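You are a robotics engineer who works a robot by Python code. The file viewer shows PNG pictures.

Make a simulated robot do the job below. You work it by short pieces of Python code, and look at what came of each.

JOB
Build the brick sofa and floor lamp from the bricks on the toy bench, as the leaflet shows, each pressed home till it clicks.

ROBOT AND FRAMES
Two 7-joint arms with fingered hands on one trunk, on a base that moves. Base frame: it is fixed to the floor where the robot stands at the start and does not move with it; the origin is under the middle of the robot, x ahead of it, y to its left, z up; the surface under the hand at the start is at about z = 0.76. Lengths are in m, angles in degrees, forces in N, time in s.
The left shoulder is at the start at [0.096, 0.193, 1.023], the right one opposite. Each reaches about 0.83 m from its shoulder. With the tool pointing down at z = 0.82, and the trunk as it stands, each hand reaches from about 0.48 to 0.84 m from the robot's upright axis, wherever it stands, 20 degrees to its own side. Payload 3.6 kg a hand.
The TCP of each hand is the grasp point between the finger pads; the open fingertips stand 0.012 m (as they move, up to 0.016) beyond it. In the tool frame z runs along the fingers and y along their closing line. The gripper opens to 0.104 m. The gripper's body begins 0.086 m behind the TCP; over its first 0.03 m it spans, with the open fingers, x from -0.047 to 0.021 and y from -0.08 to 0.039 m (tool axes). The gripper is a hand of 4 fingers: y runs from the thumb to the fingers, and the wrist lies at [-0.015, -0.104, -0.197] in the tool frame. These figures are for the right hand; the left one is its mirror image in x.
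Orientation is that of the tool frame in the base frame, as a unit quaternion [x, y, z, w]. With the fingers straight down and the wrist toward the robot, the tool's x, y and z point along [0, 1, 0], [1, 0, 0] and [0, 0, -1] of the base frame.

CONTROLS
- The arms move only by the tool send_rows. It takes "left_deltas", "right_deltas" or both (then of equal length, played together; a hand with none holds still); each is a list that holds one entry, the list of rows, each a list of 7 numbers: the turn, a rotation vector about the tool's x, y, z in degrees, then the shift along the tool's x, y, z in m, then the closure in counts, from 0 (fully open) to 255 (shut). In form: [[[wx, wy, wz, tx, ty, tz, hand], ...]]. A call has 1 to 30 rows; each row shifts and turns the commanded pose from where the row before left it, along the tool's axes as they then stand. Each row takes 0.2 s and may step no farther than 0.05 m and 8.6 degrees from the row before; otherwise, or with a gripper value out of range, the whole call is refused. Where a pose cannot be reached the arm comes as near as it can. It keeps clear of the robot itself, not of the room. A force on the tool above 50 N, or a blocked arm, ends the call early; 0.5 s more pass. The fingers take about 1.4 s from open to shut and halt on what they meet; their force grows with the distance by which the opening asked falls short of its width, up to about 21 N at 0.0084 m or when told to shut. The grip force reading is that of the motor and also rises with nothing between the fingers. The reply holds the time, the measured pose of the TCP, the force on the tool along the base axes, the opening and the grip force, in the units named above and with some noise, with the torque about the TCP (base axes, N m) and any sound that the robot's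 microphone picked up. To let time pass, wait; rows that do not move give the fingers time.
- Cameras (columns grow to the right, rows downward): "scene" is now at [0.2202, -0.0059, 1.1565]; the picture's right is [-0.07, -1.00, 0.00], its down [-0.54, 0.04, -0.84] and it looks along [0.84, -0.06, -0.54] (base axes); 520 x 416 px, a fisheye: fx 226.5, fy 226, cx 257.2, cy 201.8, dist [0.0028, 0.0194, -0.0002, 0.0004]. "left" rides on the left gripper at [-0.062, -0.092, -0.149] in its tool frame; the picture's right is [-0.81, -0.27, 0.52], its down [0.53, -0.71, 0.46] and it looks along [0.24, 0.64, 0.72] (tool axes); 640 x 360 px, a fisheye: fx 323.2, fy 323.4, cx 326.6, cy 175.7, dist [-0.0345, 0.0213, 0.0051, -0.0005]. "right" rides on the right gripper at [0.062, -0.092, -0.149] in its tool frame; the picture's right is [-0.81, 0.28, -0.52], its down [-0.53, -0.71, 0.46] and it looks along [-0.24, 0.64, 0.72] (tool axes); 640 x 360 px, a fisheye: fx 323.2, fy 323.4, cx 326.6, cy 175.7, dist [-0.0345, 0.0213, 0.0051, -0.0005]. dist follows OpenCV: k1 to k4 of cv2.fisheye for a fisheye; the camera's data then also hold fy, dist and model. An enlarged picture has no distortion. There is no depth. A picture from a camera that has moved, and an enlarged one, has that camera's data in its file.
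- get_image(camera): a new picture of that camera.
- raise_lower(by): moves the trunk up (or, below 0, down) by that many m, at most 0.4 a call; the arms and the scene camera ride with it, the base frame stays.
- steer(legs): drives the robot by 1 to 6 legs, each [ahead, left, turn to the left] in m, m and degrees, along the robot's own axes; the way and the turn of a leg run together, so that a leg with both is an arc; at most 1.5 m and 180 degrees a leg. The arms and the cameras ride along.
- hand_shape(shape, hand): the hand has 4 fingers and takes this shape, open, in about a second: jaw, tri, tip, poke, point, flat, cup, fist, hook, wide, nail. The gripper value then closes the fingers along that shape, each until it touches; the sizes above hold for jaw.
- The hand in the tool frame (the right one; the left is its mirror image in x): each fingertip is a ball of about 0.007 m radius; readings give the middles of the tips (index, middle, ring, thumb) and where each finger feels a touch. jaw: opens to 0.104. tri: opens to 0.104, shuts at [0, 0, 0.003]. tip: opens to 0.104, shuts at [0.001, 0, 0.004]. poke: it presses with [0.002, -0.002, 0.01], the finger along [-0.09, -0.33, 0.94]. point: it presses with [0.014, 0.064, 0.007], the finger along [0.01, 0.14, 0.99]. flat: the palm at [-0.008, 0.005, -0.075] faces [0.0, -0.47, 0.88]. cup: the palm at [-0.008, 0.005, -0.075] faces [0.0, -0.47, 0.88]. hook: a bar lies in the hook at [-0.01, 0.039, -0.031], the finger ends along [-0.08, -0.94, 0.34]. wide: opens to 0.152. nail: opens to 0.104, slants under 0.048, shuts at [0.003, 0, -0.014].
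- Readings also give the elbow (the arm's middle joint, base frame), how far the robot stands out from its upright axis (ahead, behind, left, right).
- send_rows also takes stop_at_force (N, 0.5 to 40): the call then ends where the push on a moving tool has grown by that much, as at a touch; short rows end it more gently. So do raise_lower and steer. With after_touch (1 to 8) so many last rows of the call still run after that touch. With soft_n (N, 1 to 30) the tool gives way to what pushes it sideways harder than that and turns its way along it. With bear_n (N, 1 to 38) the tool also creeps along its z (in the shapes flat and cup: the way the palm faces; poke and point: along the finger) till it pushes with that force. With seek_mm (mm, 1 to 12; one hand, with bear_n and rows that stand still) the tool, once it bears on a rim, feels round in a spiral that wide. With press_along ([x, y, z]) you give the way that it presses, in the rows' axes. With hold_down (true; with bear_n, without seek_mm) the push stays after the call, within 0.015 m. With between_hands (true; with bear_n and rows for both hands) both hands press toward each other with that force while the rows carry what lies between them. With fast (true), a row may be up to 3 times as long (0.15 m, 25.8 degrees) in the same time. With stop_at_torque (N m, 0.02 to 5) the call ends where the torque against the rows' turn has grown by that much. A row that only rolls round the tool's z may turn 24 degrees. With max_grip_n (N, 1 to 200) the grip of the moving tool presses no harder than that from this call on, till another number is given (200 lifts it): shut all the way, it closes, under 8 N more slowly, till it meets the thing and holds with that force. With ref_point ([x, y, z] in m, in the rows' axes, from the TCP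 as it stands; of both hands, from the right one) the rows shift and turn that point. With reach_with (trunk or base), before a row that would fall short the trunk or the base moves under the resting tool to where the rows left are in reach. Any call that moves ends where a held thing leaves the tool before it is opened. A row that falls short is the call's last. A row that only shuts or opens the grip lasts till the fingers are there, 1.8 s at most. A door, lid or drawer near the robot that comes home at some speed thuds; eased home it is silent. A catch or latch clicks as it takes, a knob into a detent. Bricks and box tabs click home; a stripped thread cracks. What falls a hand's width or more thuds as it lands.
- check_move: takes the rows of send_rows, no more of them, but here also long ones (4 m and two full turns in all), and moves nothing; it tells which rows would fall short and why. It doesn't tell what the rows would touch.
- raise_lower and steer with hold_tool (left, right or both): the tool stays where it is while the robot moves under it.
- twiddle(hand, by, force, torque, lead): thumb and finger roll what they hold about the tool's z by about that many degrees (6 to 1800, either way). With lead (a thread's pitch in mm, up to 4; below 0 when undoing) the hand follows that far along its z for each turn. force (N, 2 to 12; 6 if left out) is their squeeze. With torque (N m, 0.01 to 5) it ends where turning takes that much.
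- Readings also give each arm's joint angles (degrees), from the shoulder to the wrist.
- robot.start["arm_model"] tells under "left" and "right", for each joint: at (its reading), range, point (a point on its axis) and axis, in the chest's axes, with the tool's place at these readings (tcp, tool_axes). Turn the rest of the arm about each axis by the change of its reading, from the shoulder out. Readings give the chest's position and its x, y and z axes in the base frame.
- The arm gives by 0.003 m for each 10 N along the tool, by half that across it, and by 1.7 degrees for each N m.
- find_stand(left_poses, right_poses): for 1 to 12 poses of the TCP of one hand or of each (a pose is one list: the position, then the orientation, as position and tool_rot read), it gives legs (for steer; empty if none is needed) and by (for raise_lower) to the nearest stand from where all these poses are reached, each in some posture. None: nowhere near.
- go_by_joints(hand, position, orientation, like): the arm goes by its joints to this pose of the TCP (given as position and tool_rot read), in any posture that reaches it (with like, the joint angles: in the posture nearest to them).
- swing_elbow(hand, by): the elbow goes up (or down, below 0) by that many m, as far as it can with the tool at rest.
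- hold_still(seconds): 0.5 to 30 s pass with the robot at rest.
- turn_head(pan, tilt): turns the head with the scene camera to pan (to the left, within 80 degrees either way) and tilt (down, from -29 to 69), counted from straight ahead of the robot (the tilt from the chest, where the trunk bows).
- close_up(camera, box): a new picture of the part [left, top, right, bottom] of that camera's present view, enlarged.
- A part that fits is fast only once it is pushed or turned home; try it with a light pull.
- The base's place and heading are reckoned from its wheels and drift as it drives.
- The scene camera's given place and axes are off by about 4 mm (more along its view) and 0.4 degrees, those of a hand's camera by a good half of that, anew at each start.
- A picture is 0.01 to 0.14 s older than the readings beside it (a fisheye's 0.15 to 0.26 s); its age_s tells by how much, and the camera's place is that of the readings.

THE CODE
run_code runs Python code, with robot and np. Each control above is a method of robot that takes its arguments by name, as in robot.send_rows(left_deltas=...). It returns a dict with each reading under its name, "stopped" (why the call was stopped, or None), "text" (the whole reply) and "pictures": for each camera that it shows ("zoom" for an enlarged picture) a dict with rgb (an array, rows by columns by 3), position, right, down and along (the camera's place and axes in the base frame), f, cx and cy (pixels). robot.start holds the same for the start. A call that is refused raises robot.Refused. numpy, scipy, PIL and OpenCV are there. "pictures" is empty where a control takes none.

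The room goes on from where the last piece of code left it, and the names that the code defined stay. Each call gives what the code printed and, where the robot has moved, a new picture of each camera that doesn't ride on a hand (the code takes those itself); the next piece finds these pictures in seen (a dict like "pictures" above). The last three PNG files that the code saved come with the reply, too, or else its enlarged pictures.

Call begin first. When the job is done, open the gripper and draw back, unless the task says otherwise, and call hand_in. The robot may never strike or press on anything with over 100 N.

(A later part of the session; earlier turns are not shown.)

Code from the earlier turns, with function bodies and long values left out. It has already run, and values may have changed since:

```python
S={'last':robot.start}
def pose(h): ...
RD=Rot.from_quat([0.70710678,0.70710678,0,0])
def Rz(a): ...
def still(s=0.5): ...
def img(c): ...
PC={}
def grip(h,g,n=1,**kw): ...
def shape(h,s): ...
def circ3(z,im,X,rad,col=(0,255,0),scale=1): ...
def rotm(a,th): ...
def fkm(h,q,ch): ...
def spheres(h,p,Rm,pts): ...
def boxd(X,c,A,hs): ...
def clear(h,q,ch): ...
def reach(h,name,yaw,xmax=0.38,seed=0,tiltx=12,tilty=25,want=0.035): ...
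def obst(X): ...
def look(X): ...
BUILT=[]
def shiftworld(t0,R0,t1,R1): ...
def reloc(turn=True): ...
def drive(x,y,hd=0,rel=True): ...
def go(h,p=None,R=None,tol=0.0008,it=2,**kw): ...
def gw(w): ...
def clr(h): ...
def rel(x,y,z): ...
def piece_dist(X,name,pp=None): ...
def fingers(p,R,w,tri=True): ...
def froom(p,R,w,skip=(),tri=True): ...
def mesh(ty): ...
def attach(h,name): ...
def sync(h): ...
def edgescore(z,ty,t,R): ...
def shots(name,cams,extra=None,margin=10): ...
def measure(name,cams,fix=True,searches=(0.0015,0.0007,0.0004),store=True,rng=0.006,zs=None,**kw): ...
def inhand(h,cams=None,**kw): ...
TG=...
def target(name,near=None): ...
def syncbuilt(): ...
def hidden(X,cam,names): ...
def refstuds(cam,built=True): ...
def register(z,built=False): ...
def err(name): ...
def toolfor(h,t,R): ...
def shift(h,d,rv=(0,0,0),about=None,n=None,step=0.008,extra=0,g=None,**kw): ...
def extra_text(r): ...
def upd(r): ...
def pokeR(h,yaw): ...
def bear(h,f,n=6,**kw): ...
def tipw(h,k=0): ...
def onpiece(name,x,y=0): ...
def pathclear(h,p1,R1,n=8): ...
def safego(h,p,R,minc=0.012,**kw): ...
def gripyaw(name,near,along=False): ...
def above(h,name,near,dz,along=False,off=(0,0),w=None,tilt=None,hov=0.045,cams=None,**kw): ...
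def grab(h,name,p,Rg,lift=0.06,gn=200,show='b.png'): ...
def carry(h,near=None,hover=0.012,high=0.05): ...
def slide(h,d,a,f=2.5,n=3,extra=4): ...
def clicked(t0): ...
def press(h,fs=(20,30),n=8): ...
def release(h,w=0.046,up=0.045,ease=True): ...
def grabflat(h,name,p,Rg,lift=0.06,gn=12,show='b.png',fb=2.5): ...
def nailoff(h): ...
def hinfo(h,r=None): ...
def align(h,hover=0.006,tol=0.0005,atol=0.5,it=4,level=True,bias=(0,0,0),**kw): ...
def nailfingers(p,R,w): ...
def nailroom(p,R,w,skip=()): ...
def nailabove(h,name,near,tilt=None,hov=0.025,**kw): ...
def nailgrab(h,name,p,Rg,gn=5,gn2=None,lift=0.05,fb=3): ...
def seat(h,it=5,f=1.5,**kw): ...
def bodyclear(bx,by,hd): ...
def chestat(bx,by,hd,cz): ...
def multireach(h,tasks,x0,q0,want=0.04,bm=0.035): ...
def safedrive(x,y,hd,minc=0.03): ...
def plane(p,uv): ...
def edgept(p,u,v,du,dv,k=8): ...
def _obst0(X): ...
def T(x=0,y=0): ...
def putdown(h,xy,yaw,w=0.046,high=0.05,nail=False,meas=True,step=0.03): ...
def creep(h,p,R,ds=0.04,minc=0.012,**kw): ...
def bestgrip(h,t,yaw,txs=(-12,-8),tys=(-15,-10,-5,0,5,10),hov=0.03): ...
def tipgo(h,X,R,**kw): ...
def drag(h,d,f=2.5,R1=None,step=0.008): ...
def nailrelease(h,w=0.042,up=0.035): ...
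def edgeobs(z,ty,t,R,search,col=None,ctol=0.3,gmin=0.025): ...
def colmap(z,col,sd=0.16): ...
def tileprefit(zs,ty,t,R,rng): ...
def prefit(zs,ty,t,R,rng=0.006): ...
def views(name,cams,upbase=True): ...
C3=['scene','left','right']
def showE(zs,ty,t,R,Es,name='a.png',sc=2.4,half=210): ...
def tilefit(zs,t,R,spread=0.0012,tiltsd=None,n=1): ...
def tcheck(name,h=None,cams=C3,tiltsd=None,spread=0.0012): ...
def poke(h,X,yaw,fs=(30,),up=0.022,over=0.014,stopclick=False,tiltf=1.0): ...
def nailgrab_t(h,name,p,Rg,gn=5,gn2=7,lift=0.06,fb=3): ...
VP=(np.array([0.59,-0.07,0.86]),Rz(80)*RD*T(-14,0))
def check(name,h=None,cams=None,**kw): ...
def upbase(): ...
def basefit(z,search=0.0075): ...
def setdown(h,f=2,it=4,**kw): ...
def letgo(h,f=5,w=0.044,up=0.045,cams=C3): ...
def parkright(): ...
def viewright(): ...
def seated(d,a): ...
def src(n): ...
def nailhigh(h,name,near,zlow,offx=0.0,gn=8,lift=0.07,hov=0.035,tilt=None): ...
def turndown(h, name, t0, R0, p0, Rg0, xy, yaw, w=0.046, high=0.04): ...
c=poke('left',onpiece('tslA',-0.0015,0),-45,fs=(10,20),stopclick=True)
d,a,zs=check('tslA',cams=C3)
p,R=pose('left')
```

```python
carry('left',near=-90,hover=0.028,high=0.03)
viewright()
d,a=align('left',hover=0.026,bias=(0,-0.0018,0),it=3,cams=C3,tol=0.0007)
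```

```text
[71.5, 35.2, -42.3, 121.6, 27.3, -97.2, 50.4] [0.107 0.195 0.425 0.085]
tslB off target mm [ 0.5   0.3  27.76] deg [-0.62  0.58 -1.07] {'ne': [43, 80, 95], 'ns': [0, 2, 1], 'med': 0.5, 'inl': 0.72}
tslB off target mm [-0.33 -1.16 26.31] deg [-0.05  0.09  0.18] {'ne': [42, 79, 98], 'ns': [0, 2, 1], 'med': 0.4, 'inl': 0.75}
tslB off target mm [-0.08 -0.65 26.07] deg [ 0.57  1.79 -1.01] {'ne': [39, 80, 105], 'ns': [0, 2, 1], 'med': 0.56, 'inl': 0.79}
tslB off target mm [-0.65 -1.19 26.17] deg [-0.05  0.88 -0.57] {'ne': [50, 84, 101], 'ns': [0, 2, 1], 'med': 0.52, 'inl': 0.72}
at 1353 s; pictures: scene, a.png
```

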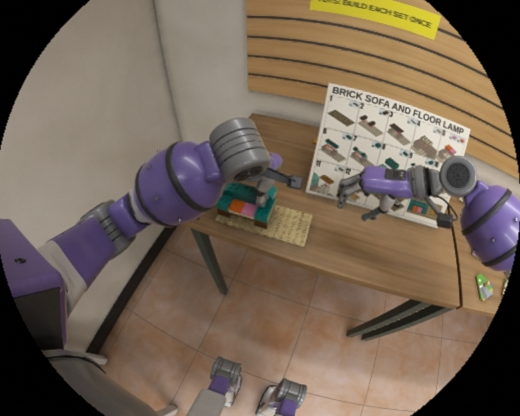

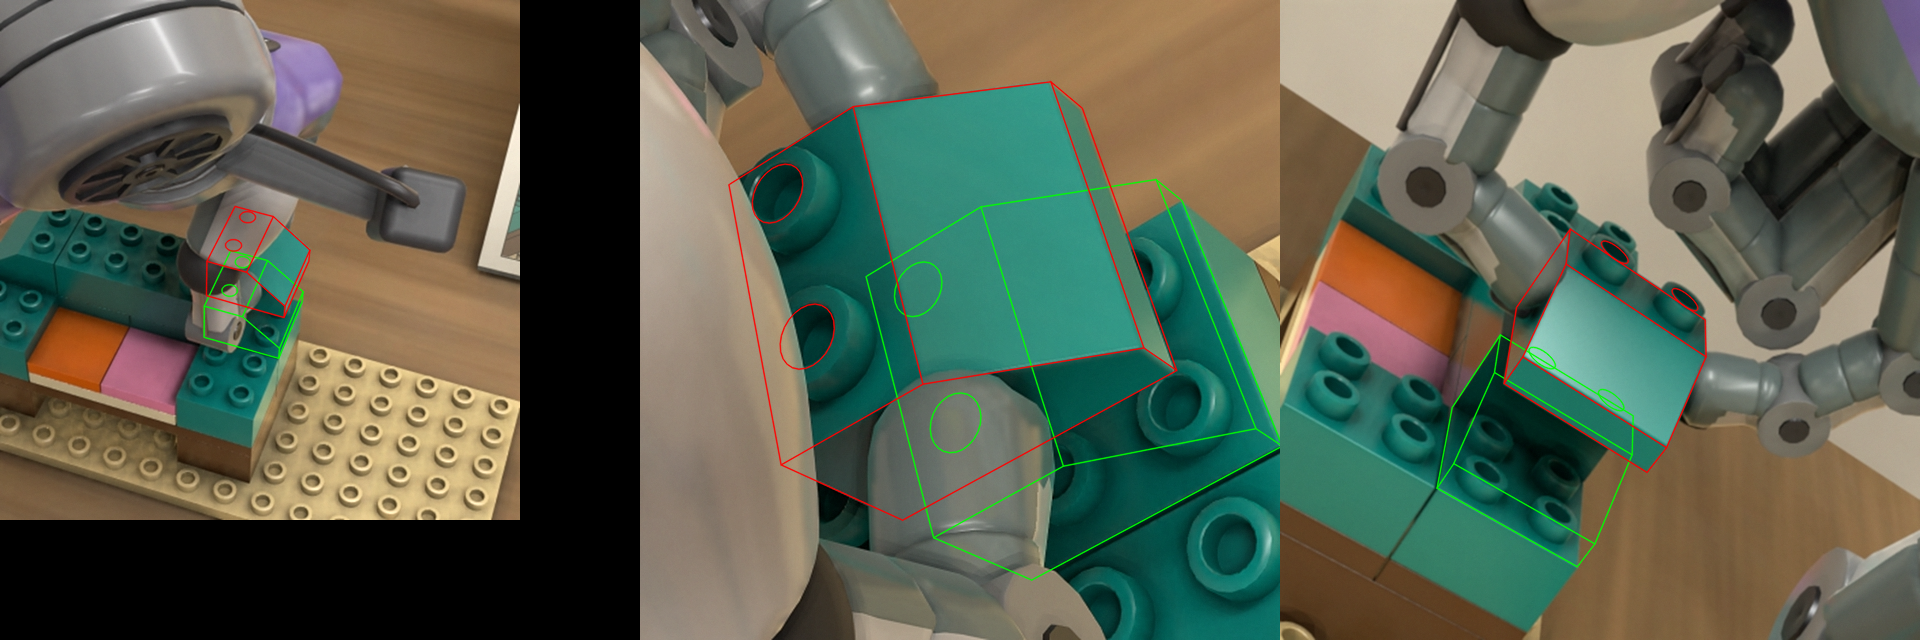

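```python
ok=setdown('left',f=2,cams=C3)
```

```text
tslB off target mm [-1.29 -1.97  7.01] deg [-1.82  0.46  0.64] {'ne': [35, 93, 120], 'ns': [0, 2, 2], 'med': 0.67, 'inl': 0.63}
bear 2 moved [ 0.7  0.7 -3.1] F [0.3, 0.0, 2.6] T [0.0, 0.03, -0.03] None
tslB off target mm [-1.5  -2.41  4.34] deg [-1.    0.04 -0.05] {'ne': [39, 73, 118], 'ns': [0, 2, 2], 'med': 0.5, 'inl': 0.66}
slide moved [ 1.   3.1 -0.6] F [0.7, -0.4, 3.3] None
tslB off target mm [-0.21 -0.56  3.75] deg [-2.35  0.44  0.08] {'ne': [32, 87, 103], 'ns': [0, 2, 2], 'med': 0.8, 'inl': 0.59}
slide moved [0.4 0.9 0.2] F [-0.2, -1.2, 1.6] None
 base moved [-0.58  0.73  0.  ] 0.05 (44, 0.06542429805750771)
tslB off target mm [-0.32 -0.63  3.82] deg [-2.58 -0.07  0.3 ] {'ne': [30, 83, 99], 'ns': [0, 2, 2], 'med': 0.65, 'inl': 0.6}
slide moved [ 0.6 -0.5 -0.4] F [-1.0, -0.2, 1.9] None
 base moved [1.07 0.12 0.  ] 0.06 (44, 0.04388584129839046)
tslB off target mm [-0.13 -0.38  3.57] deg [-2.2  -0.19  0.06] {'ne': [33, 72, 95], 'ns': [0, 2, 2], 'med': 0.62, 'inl': 0.69}
seated True
at 1362 s; pictures: scene, a.png
```

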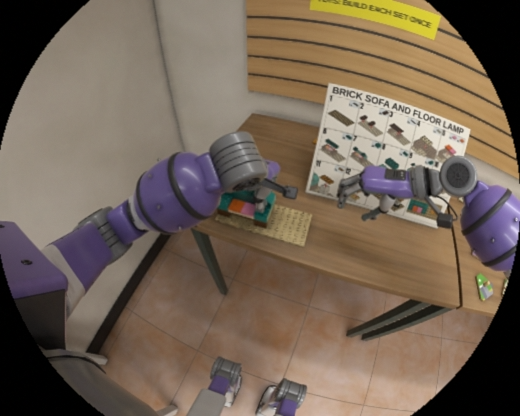

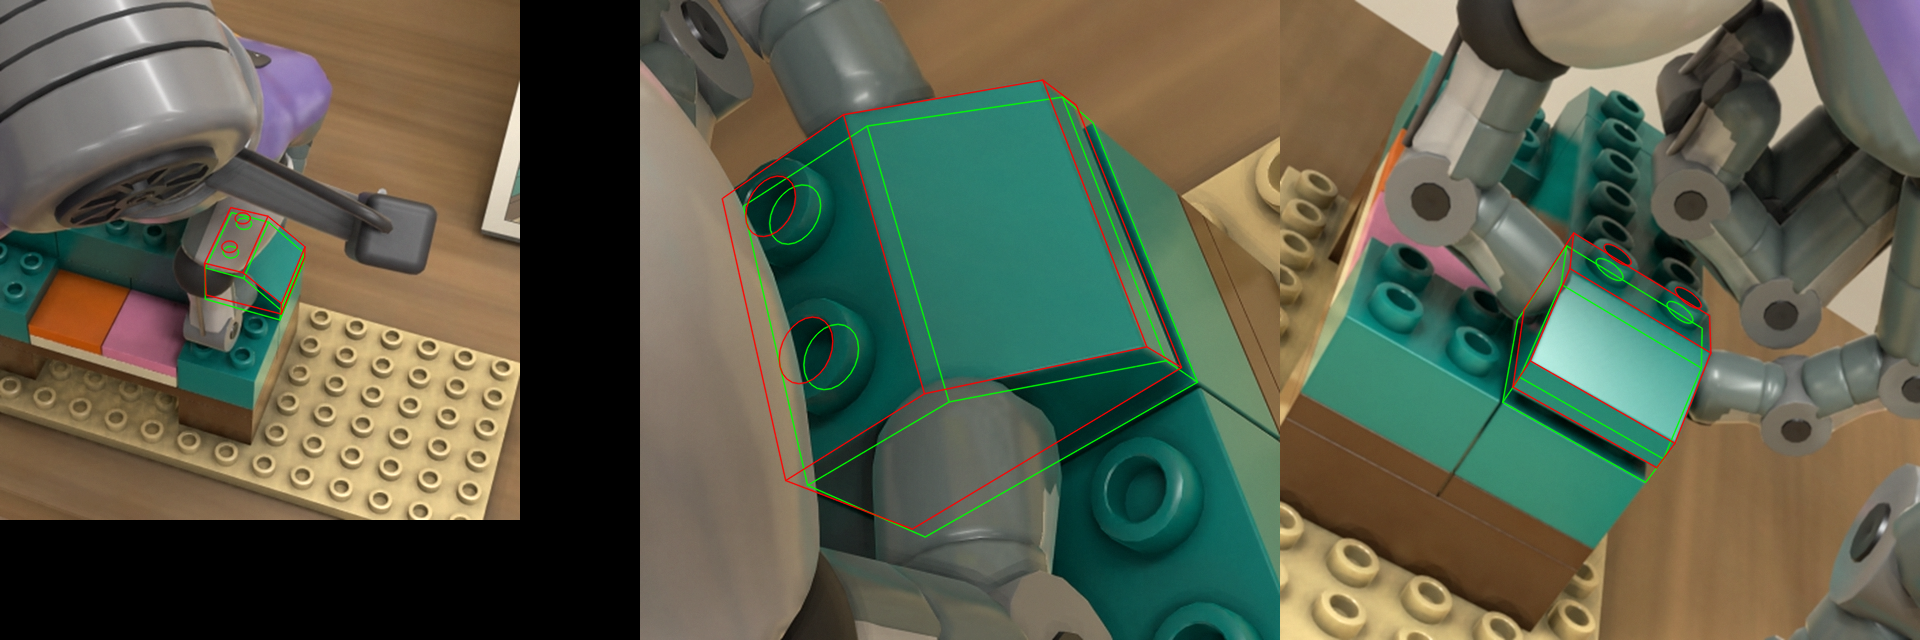

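```python
try:
    letgo('left',f=4,w=0.042)
except RuntimeError as e: print(e)
```

```text
bear 4 moved [ 0.   0.  -0.2] F [-0.3, 0.1, 3.8] T [0.02, 0.0, 0.03] None
tslB off target mm [0.33 0.15 2.83] deg [-2.38  0.75 -0.09] {'ne': [93, 118, 104], 'ns': [0, 2, 2], 'med': 0.35, 'inl': 0.83}
at 1369 s; pictures: scene, b.png
```

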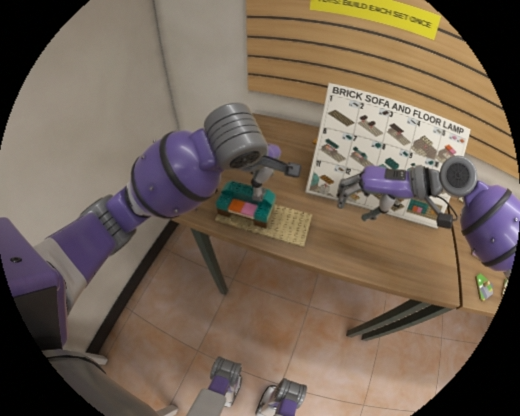

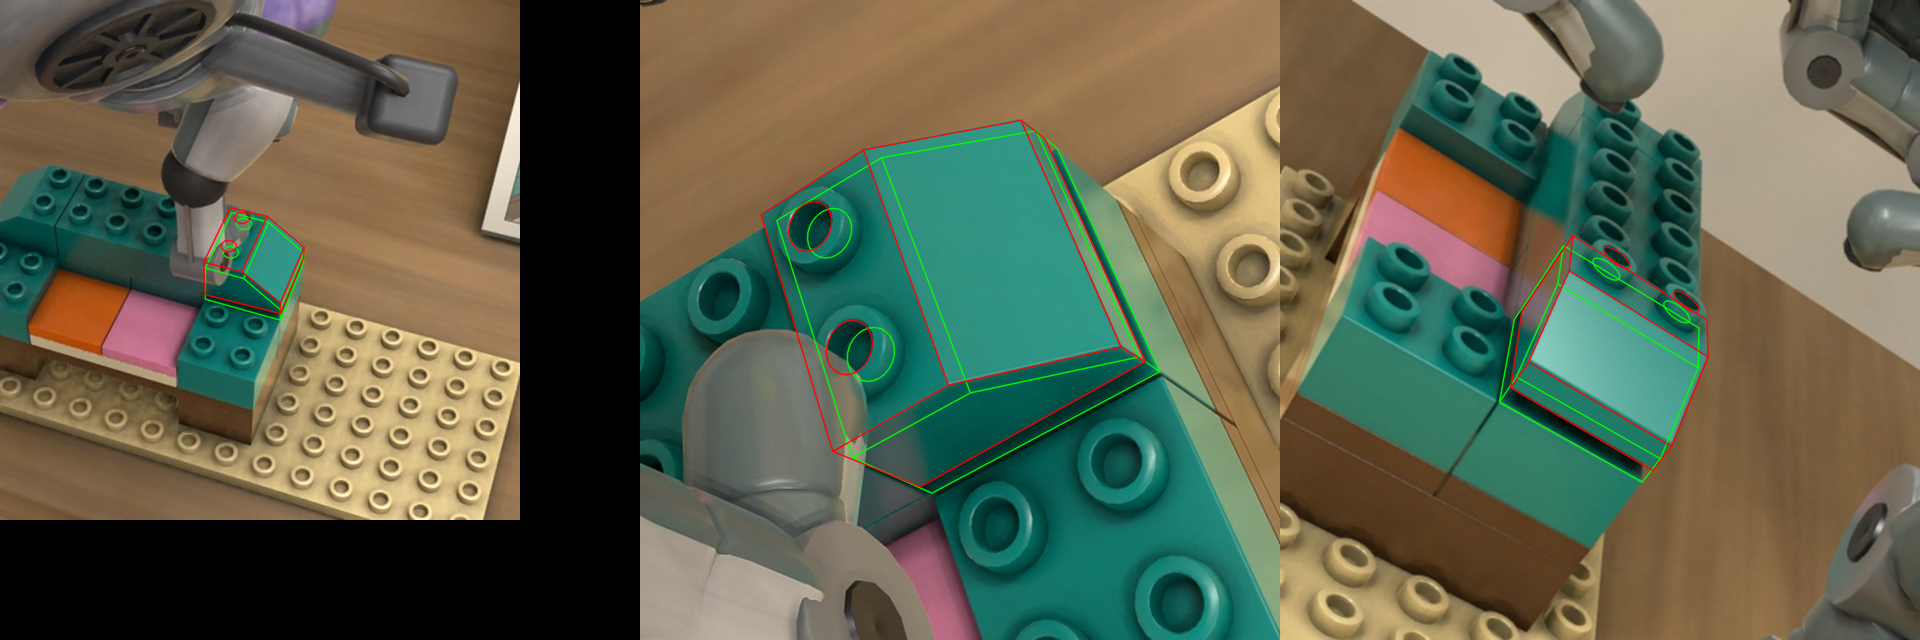

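```python
shape('left','poke');still(1)
c=poke('left',onpiece('tslB',-0.0003,0),-45,fs=(10,20),stopclick=True)
print('click',c)
d,a,zs=check('tslB',cams=C3)
if c and abs(d[2])<0.0007: BUILT.append('tslB');syncbuilt()
```

```text
bear 3 moved [-0.3  1.2 -7.7] F [-0.7, -1.0, 4.2] T [0.0, 0.01, 0.02] None
  tip vs point [ 0.6 -1.6  7.2]
bear 10 moved [ 0.5 -1.7 -2. ] F [-1.7, -2.1, 9.5] T [-0.04, 0.02, 0.0] None
  tip vs point [ 0.2 -2.7  5.3]
  >> 1383.4 ['heard: click']
bear 20 moved [-0.4 -1.  -5.4] F [-2.8, -4.1, 19.3] T [-0.05, -0.01, 0.02] None
  tip vs point [ 1.1 -5.6 -0.1]
  after [-0.19, 0.04, -0.05] [-1.1 -0.7 15.8]
click True
 base moved [0.19 3.8  0.  ] 0.09 (44, 0.041914700266914906)
tslB off target mm [ 0.22 -0.31 -0.29] deg [-1.96  0.46 -0.21] {'ne': [115, 99, 90], 'ns': [2, 1, 0], 'med': 0.45, 'inl': 0.66}
at 1385 s; pictures: scene, a.png
```

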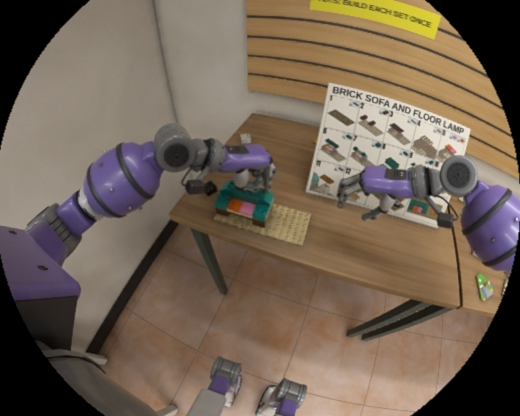

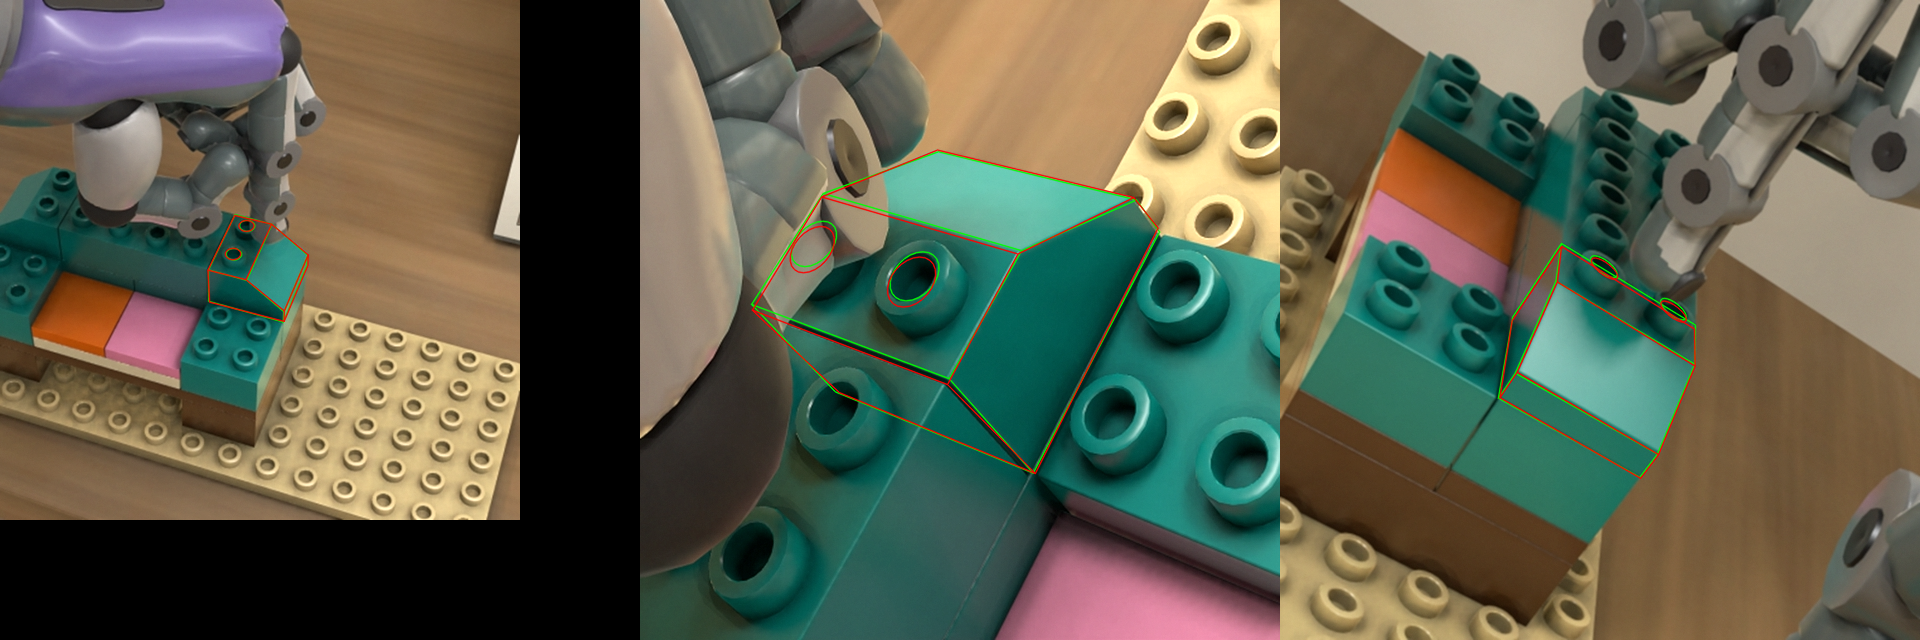

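```python
p,R=pose('left');safego('left',[p[0],p[1]+0.04,0.90],Rz(-30)*RD,it=0)
VP=(np.array([0.58,-0.13,0.855]),VP[1])
safego('right',*VP,it=0)
safego('left',[0.60,0.29,0.89],Rz(-29)*RD,it=0)
shape('left','tri');grip('left',gw(0.05),max_grip_n=200);still()
p,Rg=above('left','black',-29,0.018,hov=0.06)
```

```text
room {'black': 9.0, 'base': 29.6, 'tealC': 36.3}
black [0.606  0.2985 0.7606] d [-0.95  0.34  0.  ] rpy [  0.     0.   -29.26] {'ne': [136], 'ns': [4], 'med': 0.22, 'inl': 0.68}
[65.6, 63.0, -30.1, 104.3, 71.2, -64.7, -2.6] [0.229 0.319 0.412 0.082]
at 1395 s; pictures: scene, a.png
```

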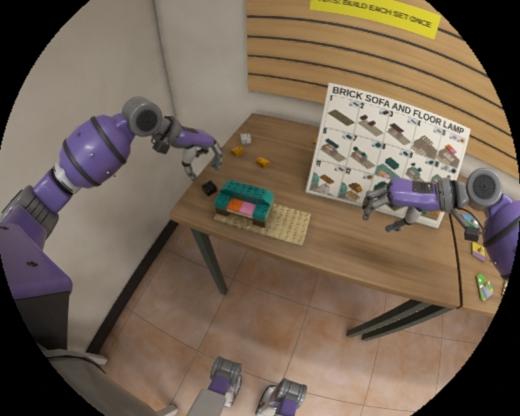

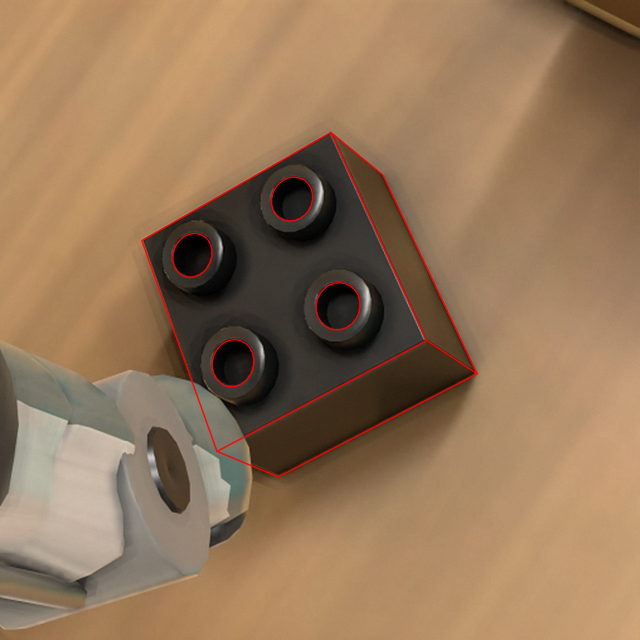

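```python
zs=grab('left','black',p,Rg,lift=0.11)
print(S['last']['left_grip_width'])
sync('left');tt,Rt=target('black',0);pp,RR=toolfor('left',tt+[0,0,0.105],Rt)
print(pathclear('left',pp,RR),pathclear('left',pp-[0,0,0.1],RR),froom(pp-[0,0,0.102],RR,0.05,skip=('black',)))
```

```text
at [ 1.6 -1.1 -1.5] [-0.7, 0.5, -0.7]
w 0.0255 21.1 [0.05, 0.19, -0.18] [[-0.0085, 0.0137, 0.0037], [0.009, 0.0137, 0.0027], None, [0.0004, -0.0171, 0.0022]]
black [0.6046 0.3023 0.8714] d [1.56 0.58 1.24] rpy [ -0.14   0.41 -28.56] {'ne': [130], 'ns': [4], 'med': 0.19, 'inl': 0.8}
 in hand [ 1.43 -3.36 15.16] [-0.18  0.57  0.52]
0.0255
(array([0.118, 0.166, 0.414, 0.132]), np.float64(0.0), array([  84.,   24.,  -52.,  122.,   28., -109.,   61.])) (array([0.07 , 0.16 , 0.414, 0.033]), np.float64(0.0), array([ 69.,  25., -53., 117.,  14., -96.,  57.])) {'base': 3.8, 'tslB': 48.0, 'tealA': 48.3}
at 1406 s; pictures: scene, b.png
```

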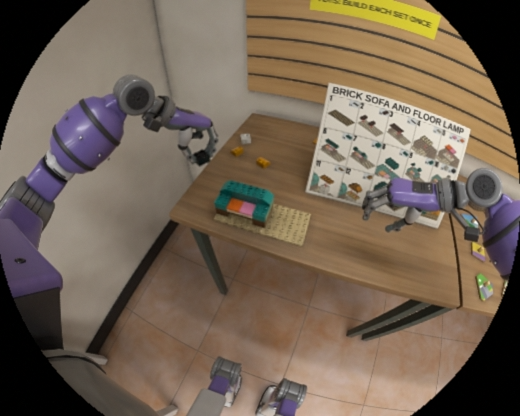

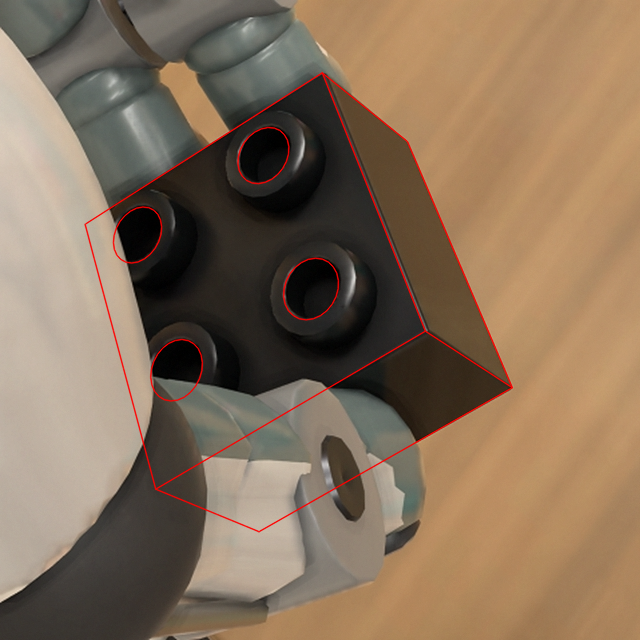

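```python
safego('left',pp,RR,step=0.03,it=0)
carry('left',near=0,hover=0.012,high=0.05)
d,a=align('left',hover=0.007,it=3,cams=C3,tol=0.0006)
```

```text
[75.0, 27.6, -58.7, 117.7, 18.5, -96.1, 62.8] [0.073 0.161 0.437 0.04 ]
black off target mm [-0.44 -0.49 11.6 ] deg [ 1.2   0.46 -0.74] {'ne': [125, 135, 154], 'ns': [0, 3, 4], 'med': 0.67, 'inl': 0.66}
black off target mm [-0.95 -0.86  7.6 ] deg [-0.31  0.17  0.45] {'ne': [123, 126, 149], 'ns': [0, 3, 4], 'med': 0.65, 'inl': 0.61}
black off target mm [ 0.21 -0.38  7.37] deg [-0.16 -0.76  0.13] {'ne': [112, 126, 150], 'ns': [0, 3, 4], 'med': 0.57, 'inl': 0.7}
at 1414 s; pictures: scene, a.png
```

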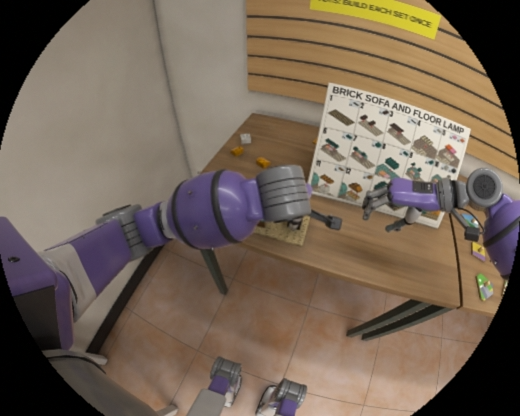

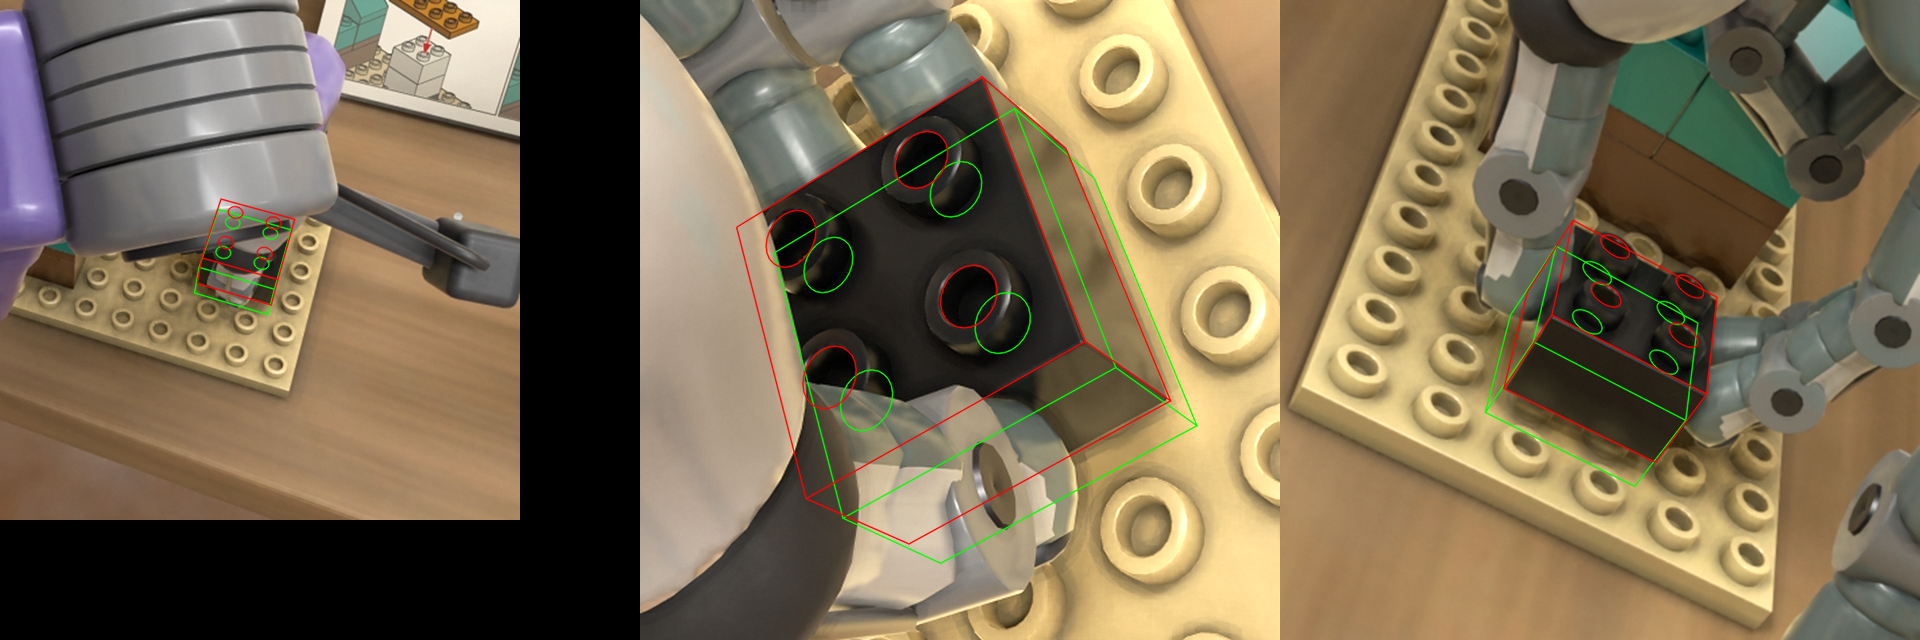

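```python
ok=setdown('left',f=2,cams=C3)
if ok:
    t0=S['last']['clock']
    for f in (9,17):
        bear('left',f,n=8);d,a,zs=check('black','left',cams=C3)
        if clicked(t0): break
```

```text
bear 2 moved [-0.3  1.5 -3.3] F [-0.6, 1.1, 0.3] T [0.04, 0.01, 0.02] None
black off target mm [ 0.44 -0.89  4.51] deg [-1.32 -0.95 -0.47] {'ne': [99, 131, 145], 'ns': [0, 3, 2], 'med': 0.8, 'inl': 0.58}
slide moved [-0.1 -0.7 -1. ] F [-0.2, -1.1, 1.7] None
black off target mm [-0.26 -0.6   3.51] deg [-1.84 -0.91  0.04] {'ne': [132, 130, 140], 'ns': [0, 3, 2], 'med': 0.82, 'inl': 0.56}
slide moved [ 0.   1.9 -0.4] F [-0.1, -0.6, 1.0] None
 base moved [0.19 0.98 0.  ] 0.12 (16, 0.03866990617095212)
black off target mm [-0.24 -0.69  3.47] deg [-2.13 -0.92 -0.07] {'ne': [95, 126, 145], 'ns': [0, 2, 2], 'med': 0.83, 'inl': 0.56}
slide moved [0.1 0.  0.1] F [-0.2, -0.9, 0.3] None
black off target mm [-0.1  -0.58  3.33] deg [-1.98 -0.99 -0.08] {'ne': [117, 129, 145], 'ns': [0, 2, 2], 'med': 0.8, 'inl': 0.6}
slide moved [0.6 0.1 0.3] F [-0.1, -0.6, 1.8] None
black off target mm [-0.08 -0.57  3.3 ] deg [-2.08 -0.96 -0.09] {'ne': [98, 126, 139], 'ns': [0, 2, 2], 'med': 0.77, 'inl': 0.59}
seated False
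at 1423 s; pictures: scene, a.png
```

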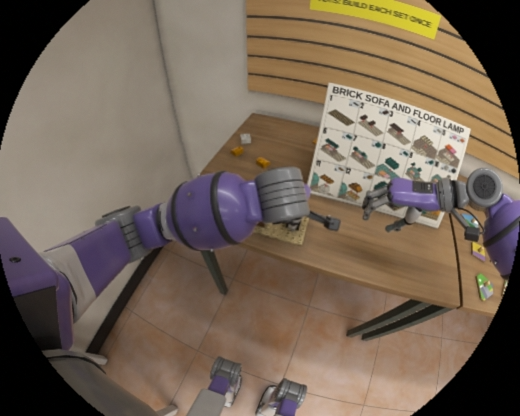

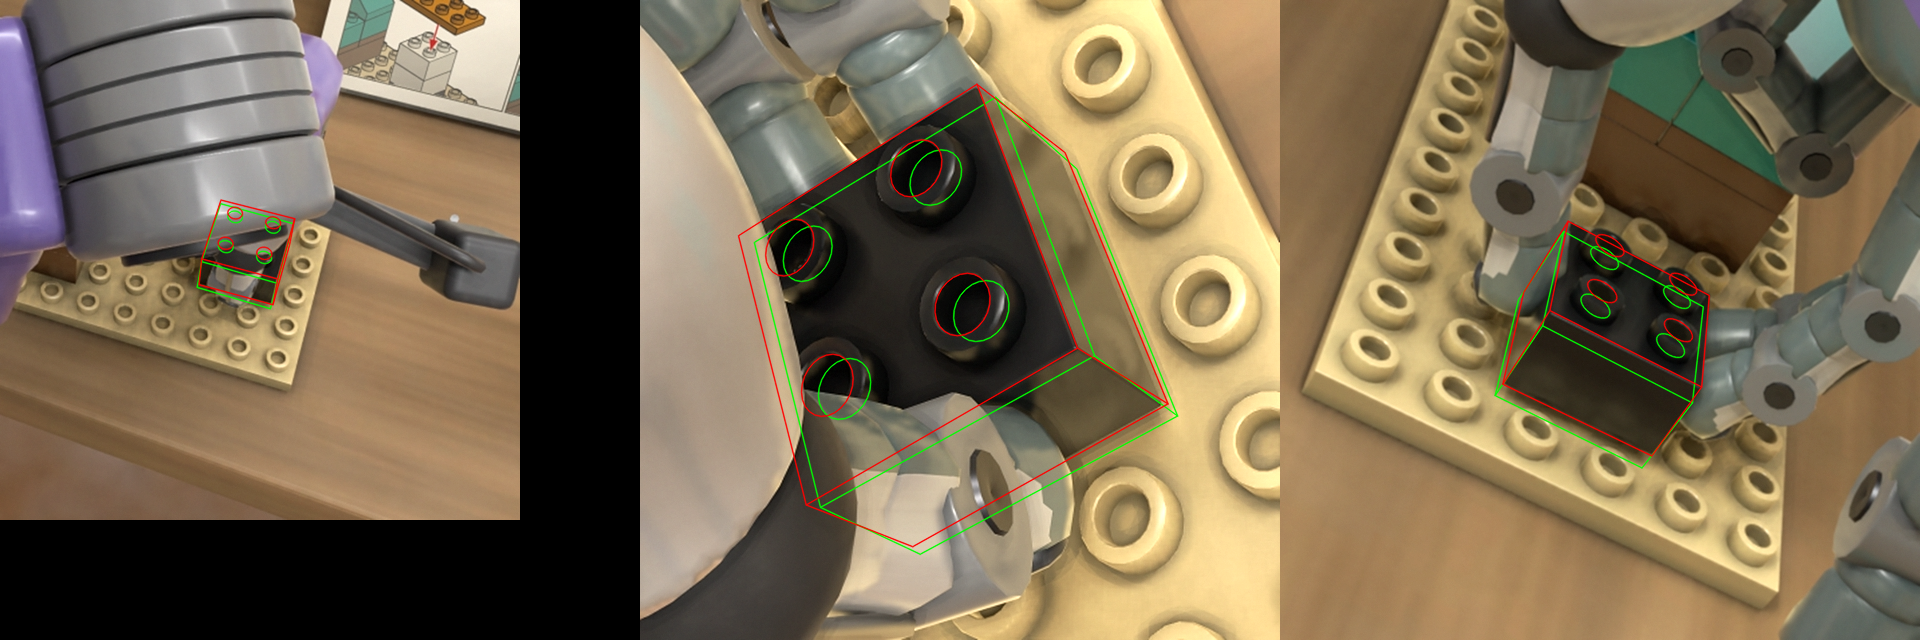

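```python
t0=S['last']['clock']
for f in (8,16):
    bear('left',f,n=8);d,a,zs=check('black','left',cams=C3)
    if clicked(t0) or np.linalg.norm(a[:2])>5: break
```

```text
bear 8 moved [ 0.3  0.6 -1.1] F [-0.9, -0.6, 7.3] T [-0.02, 0.02, 0.01] None
black off target mm [ 0.1  -0.56  2.61] deg [-2.01 -1.11 -0.06] {'ne': [100, 128, 145], 'ns': [0, 2, 2], 'med': 1.01, 'inl': 0.49}
bear 16 moved [-0.7 -1.6 -3. ] F [-1.6, 0.6, 15.5] T [0.03, 0.24, 0.0] None
black off target mm [ 0.44 -1.93 -0.48] deg [-5.55 -0.92 -1.72] {'ne': [114, 96, 140], 'ns': [0, 4, 2], 'med': 0.96, 'inl': 0.51}
at 1426 s; pictures: scene, a.png
```

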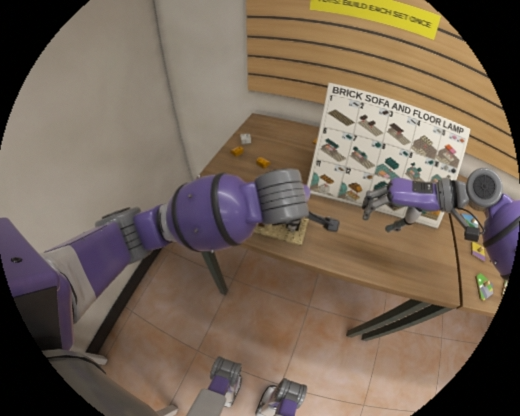

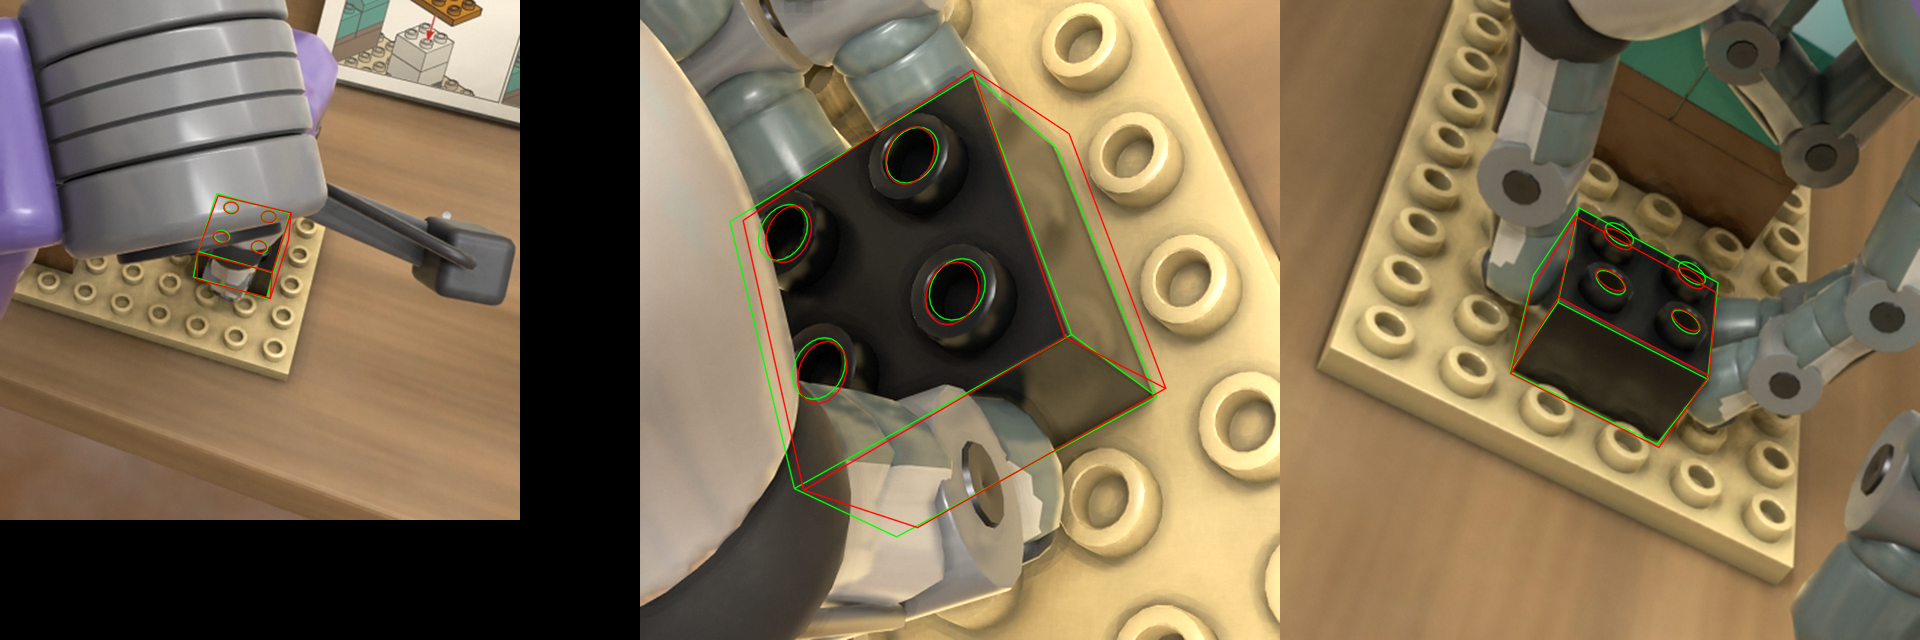

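```python
release('left',w=0.046,up=0.06)
tt,Rt=target('black',0);PC['black']=['b22',tt+[0,0,0.0005],Rt]
d,a,zs=check('black',cams=C3,show='b.png')
shape('left','poke');still(1)
c=poke('left',onpiece('black',0,0),-12,fs=(12,22),stopclick=True)
print('click',c)
d,a,zs=check('black',cams=C3)
if c and abs(d[2])<0.0007: BUILT.append('black');syncbuilt()
```

```text
bear 1.5 moved [-0.3  1.3  1.9] F [0.7, 0.3, 0.7] T [-0.04, 0.03, 0.03] None
 base moved [-0.16  0.74  0.  ] -0.08 (31, 0.059558589239628645)
black off target mm [ 0.11  0.15 -0.04] deg [-0.32 -0.36 -0.06] {'ne': [148, 182, 185], 'ns': [2, 3, 2], 'med': 0.53, 'inl': 0.64}
bear 3 moved [ 2.   0.6 -9.3] F [0.0, 0.9, 3.5] T [-0.04, -0.01, -0.01] None
  tip vs point [ 0.4 -0.5  4.9]
  >> 1444.5 ['heard: click']
bear 12 moved [-1.4 -0.9 -0.6] F [-1.6, 2.2, 12.7] T [-0.01, -0.04, 0.0] None
  tip vs point [-0.4 -1.8  4.7]
  after [0.03, 0.42, -0.13] [-1.6 -0.5 25.1]
click True
black off target mm [-0.07  0.34 -0.01] deg [0.97 0.38 0.04] {'ne': [116, 153, 191], 'ns': [2, 3, 4], 'med': 0.82, 'inl': 0.64}
at 1446 s; pictures: scene, b.png, a.png
```

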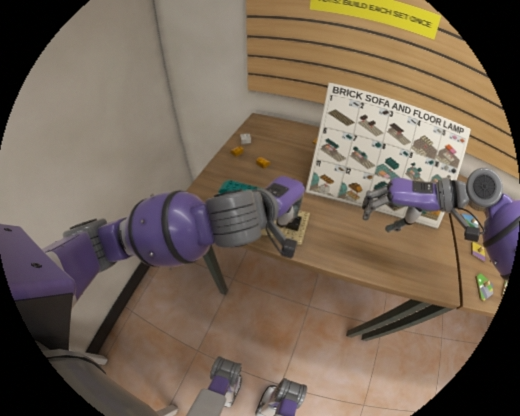

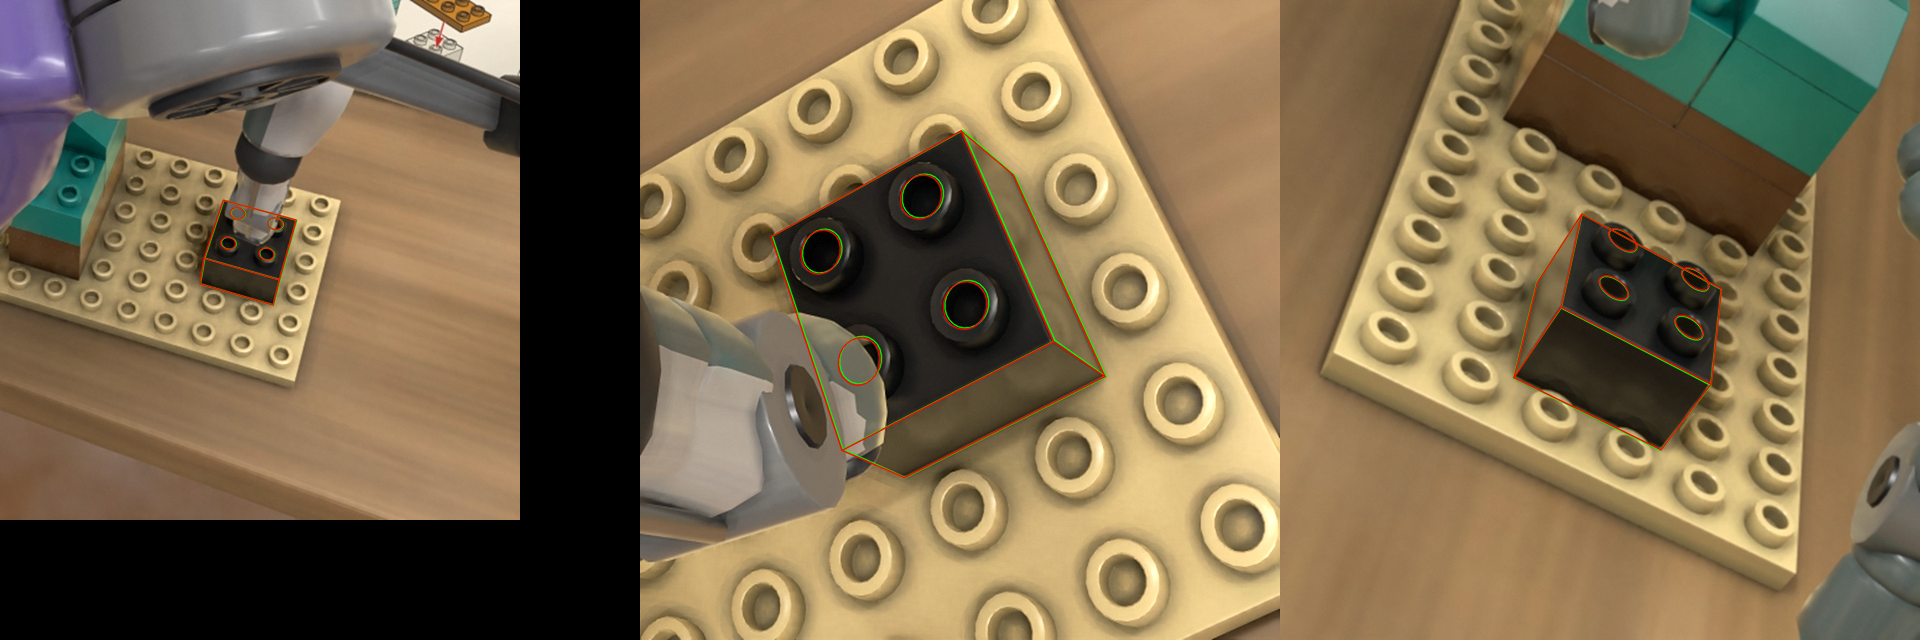

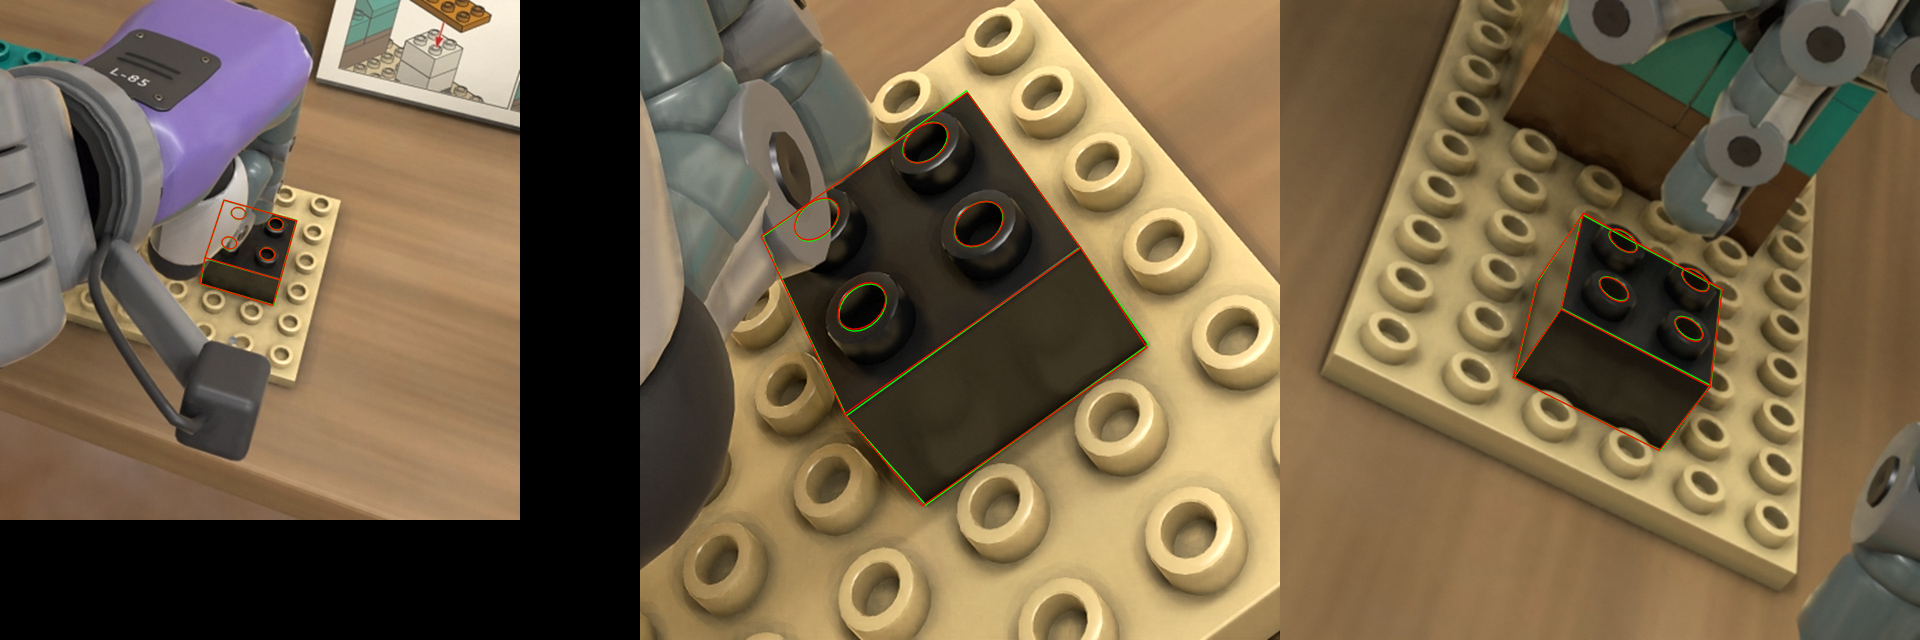

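```python
TG['white1'],TG['white2']=(11.5,2.5,0.0448,0),(11.5,2.5,0.0256,0)
p,R=pose('left');go('left',p+[0,0,0.085],R,step=0.03,it=0)
safego('left',[0.62,0.26,0.90],Rz(-45)*RD,it=0)
parkright();z=upbase()
safedrive(0.22,0.02,0);z=reloc()
zs,m=measure('white2',['scene'])
shape('left','tri');grip('left',gw(0.05),max_grip_n=200);still()
ty,t,R=PC['white2']
for yw in (-59,31):
    print(yw,pathclear('left',t+[0,0,0.018],Rz(yw)*RD),froom(t+[0,0,0.018],Rz(yw)*RD,0.05))
p,Rg=above('left','white2',-59,0.0195,hov=0.06)
```

```text
base [0.571  0.1323 0.7606] -89.16 (38, 0.036890214002966104)
drive clearance [0.18  0.203 0.116]
base [0.2182, 0.0207, 0.0] None
reloc [ 0.1994 -0.7096  0.    ] -0.02 38 0.04
white2 [0.8616 0.2943 0.7606] d [-1.45  0.39  0.  ] rpy [  0.     0.   -59.21] {'ne': [162], 'ns': [4], 'med': 0.48, 'inl': 0.81}
-59 (array([0.183, 0.265, 0.161, 0.024]), np.float64(0.0), array([ 90.,  39., -46.,  54.,  88., -71., -59.])) {'white2': 9.0, 'yslA': 32.7, 'yslB': 95.1}
31 (array([0.124, 0.205, 0.158, 0.024]), np.float64(0.0), array([ 82.,  39., -49.,  86.,  25., -82.,  64.])) {'white2': 9.0, 'yslA': 20.1, 'yslB': 70.0}
room {'white2': 9.0, 'yslA': 33.1, 'yslB': 95.2}
white2 [0.8629 0.2945 0.7606] d [1.34 0.18 0.  ] rpy [  0.     0.   -58.94] {'ne': [189], 'ns': [4], 'med': 0.24, 'inl': 0.97}
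[94.8, 40.7, -45.2, 58.8, 87.6, -76.7, -53.1] [0.214 0.272 0.161 0.085]
at 1464 s; pictures: scene, a.png
```

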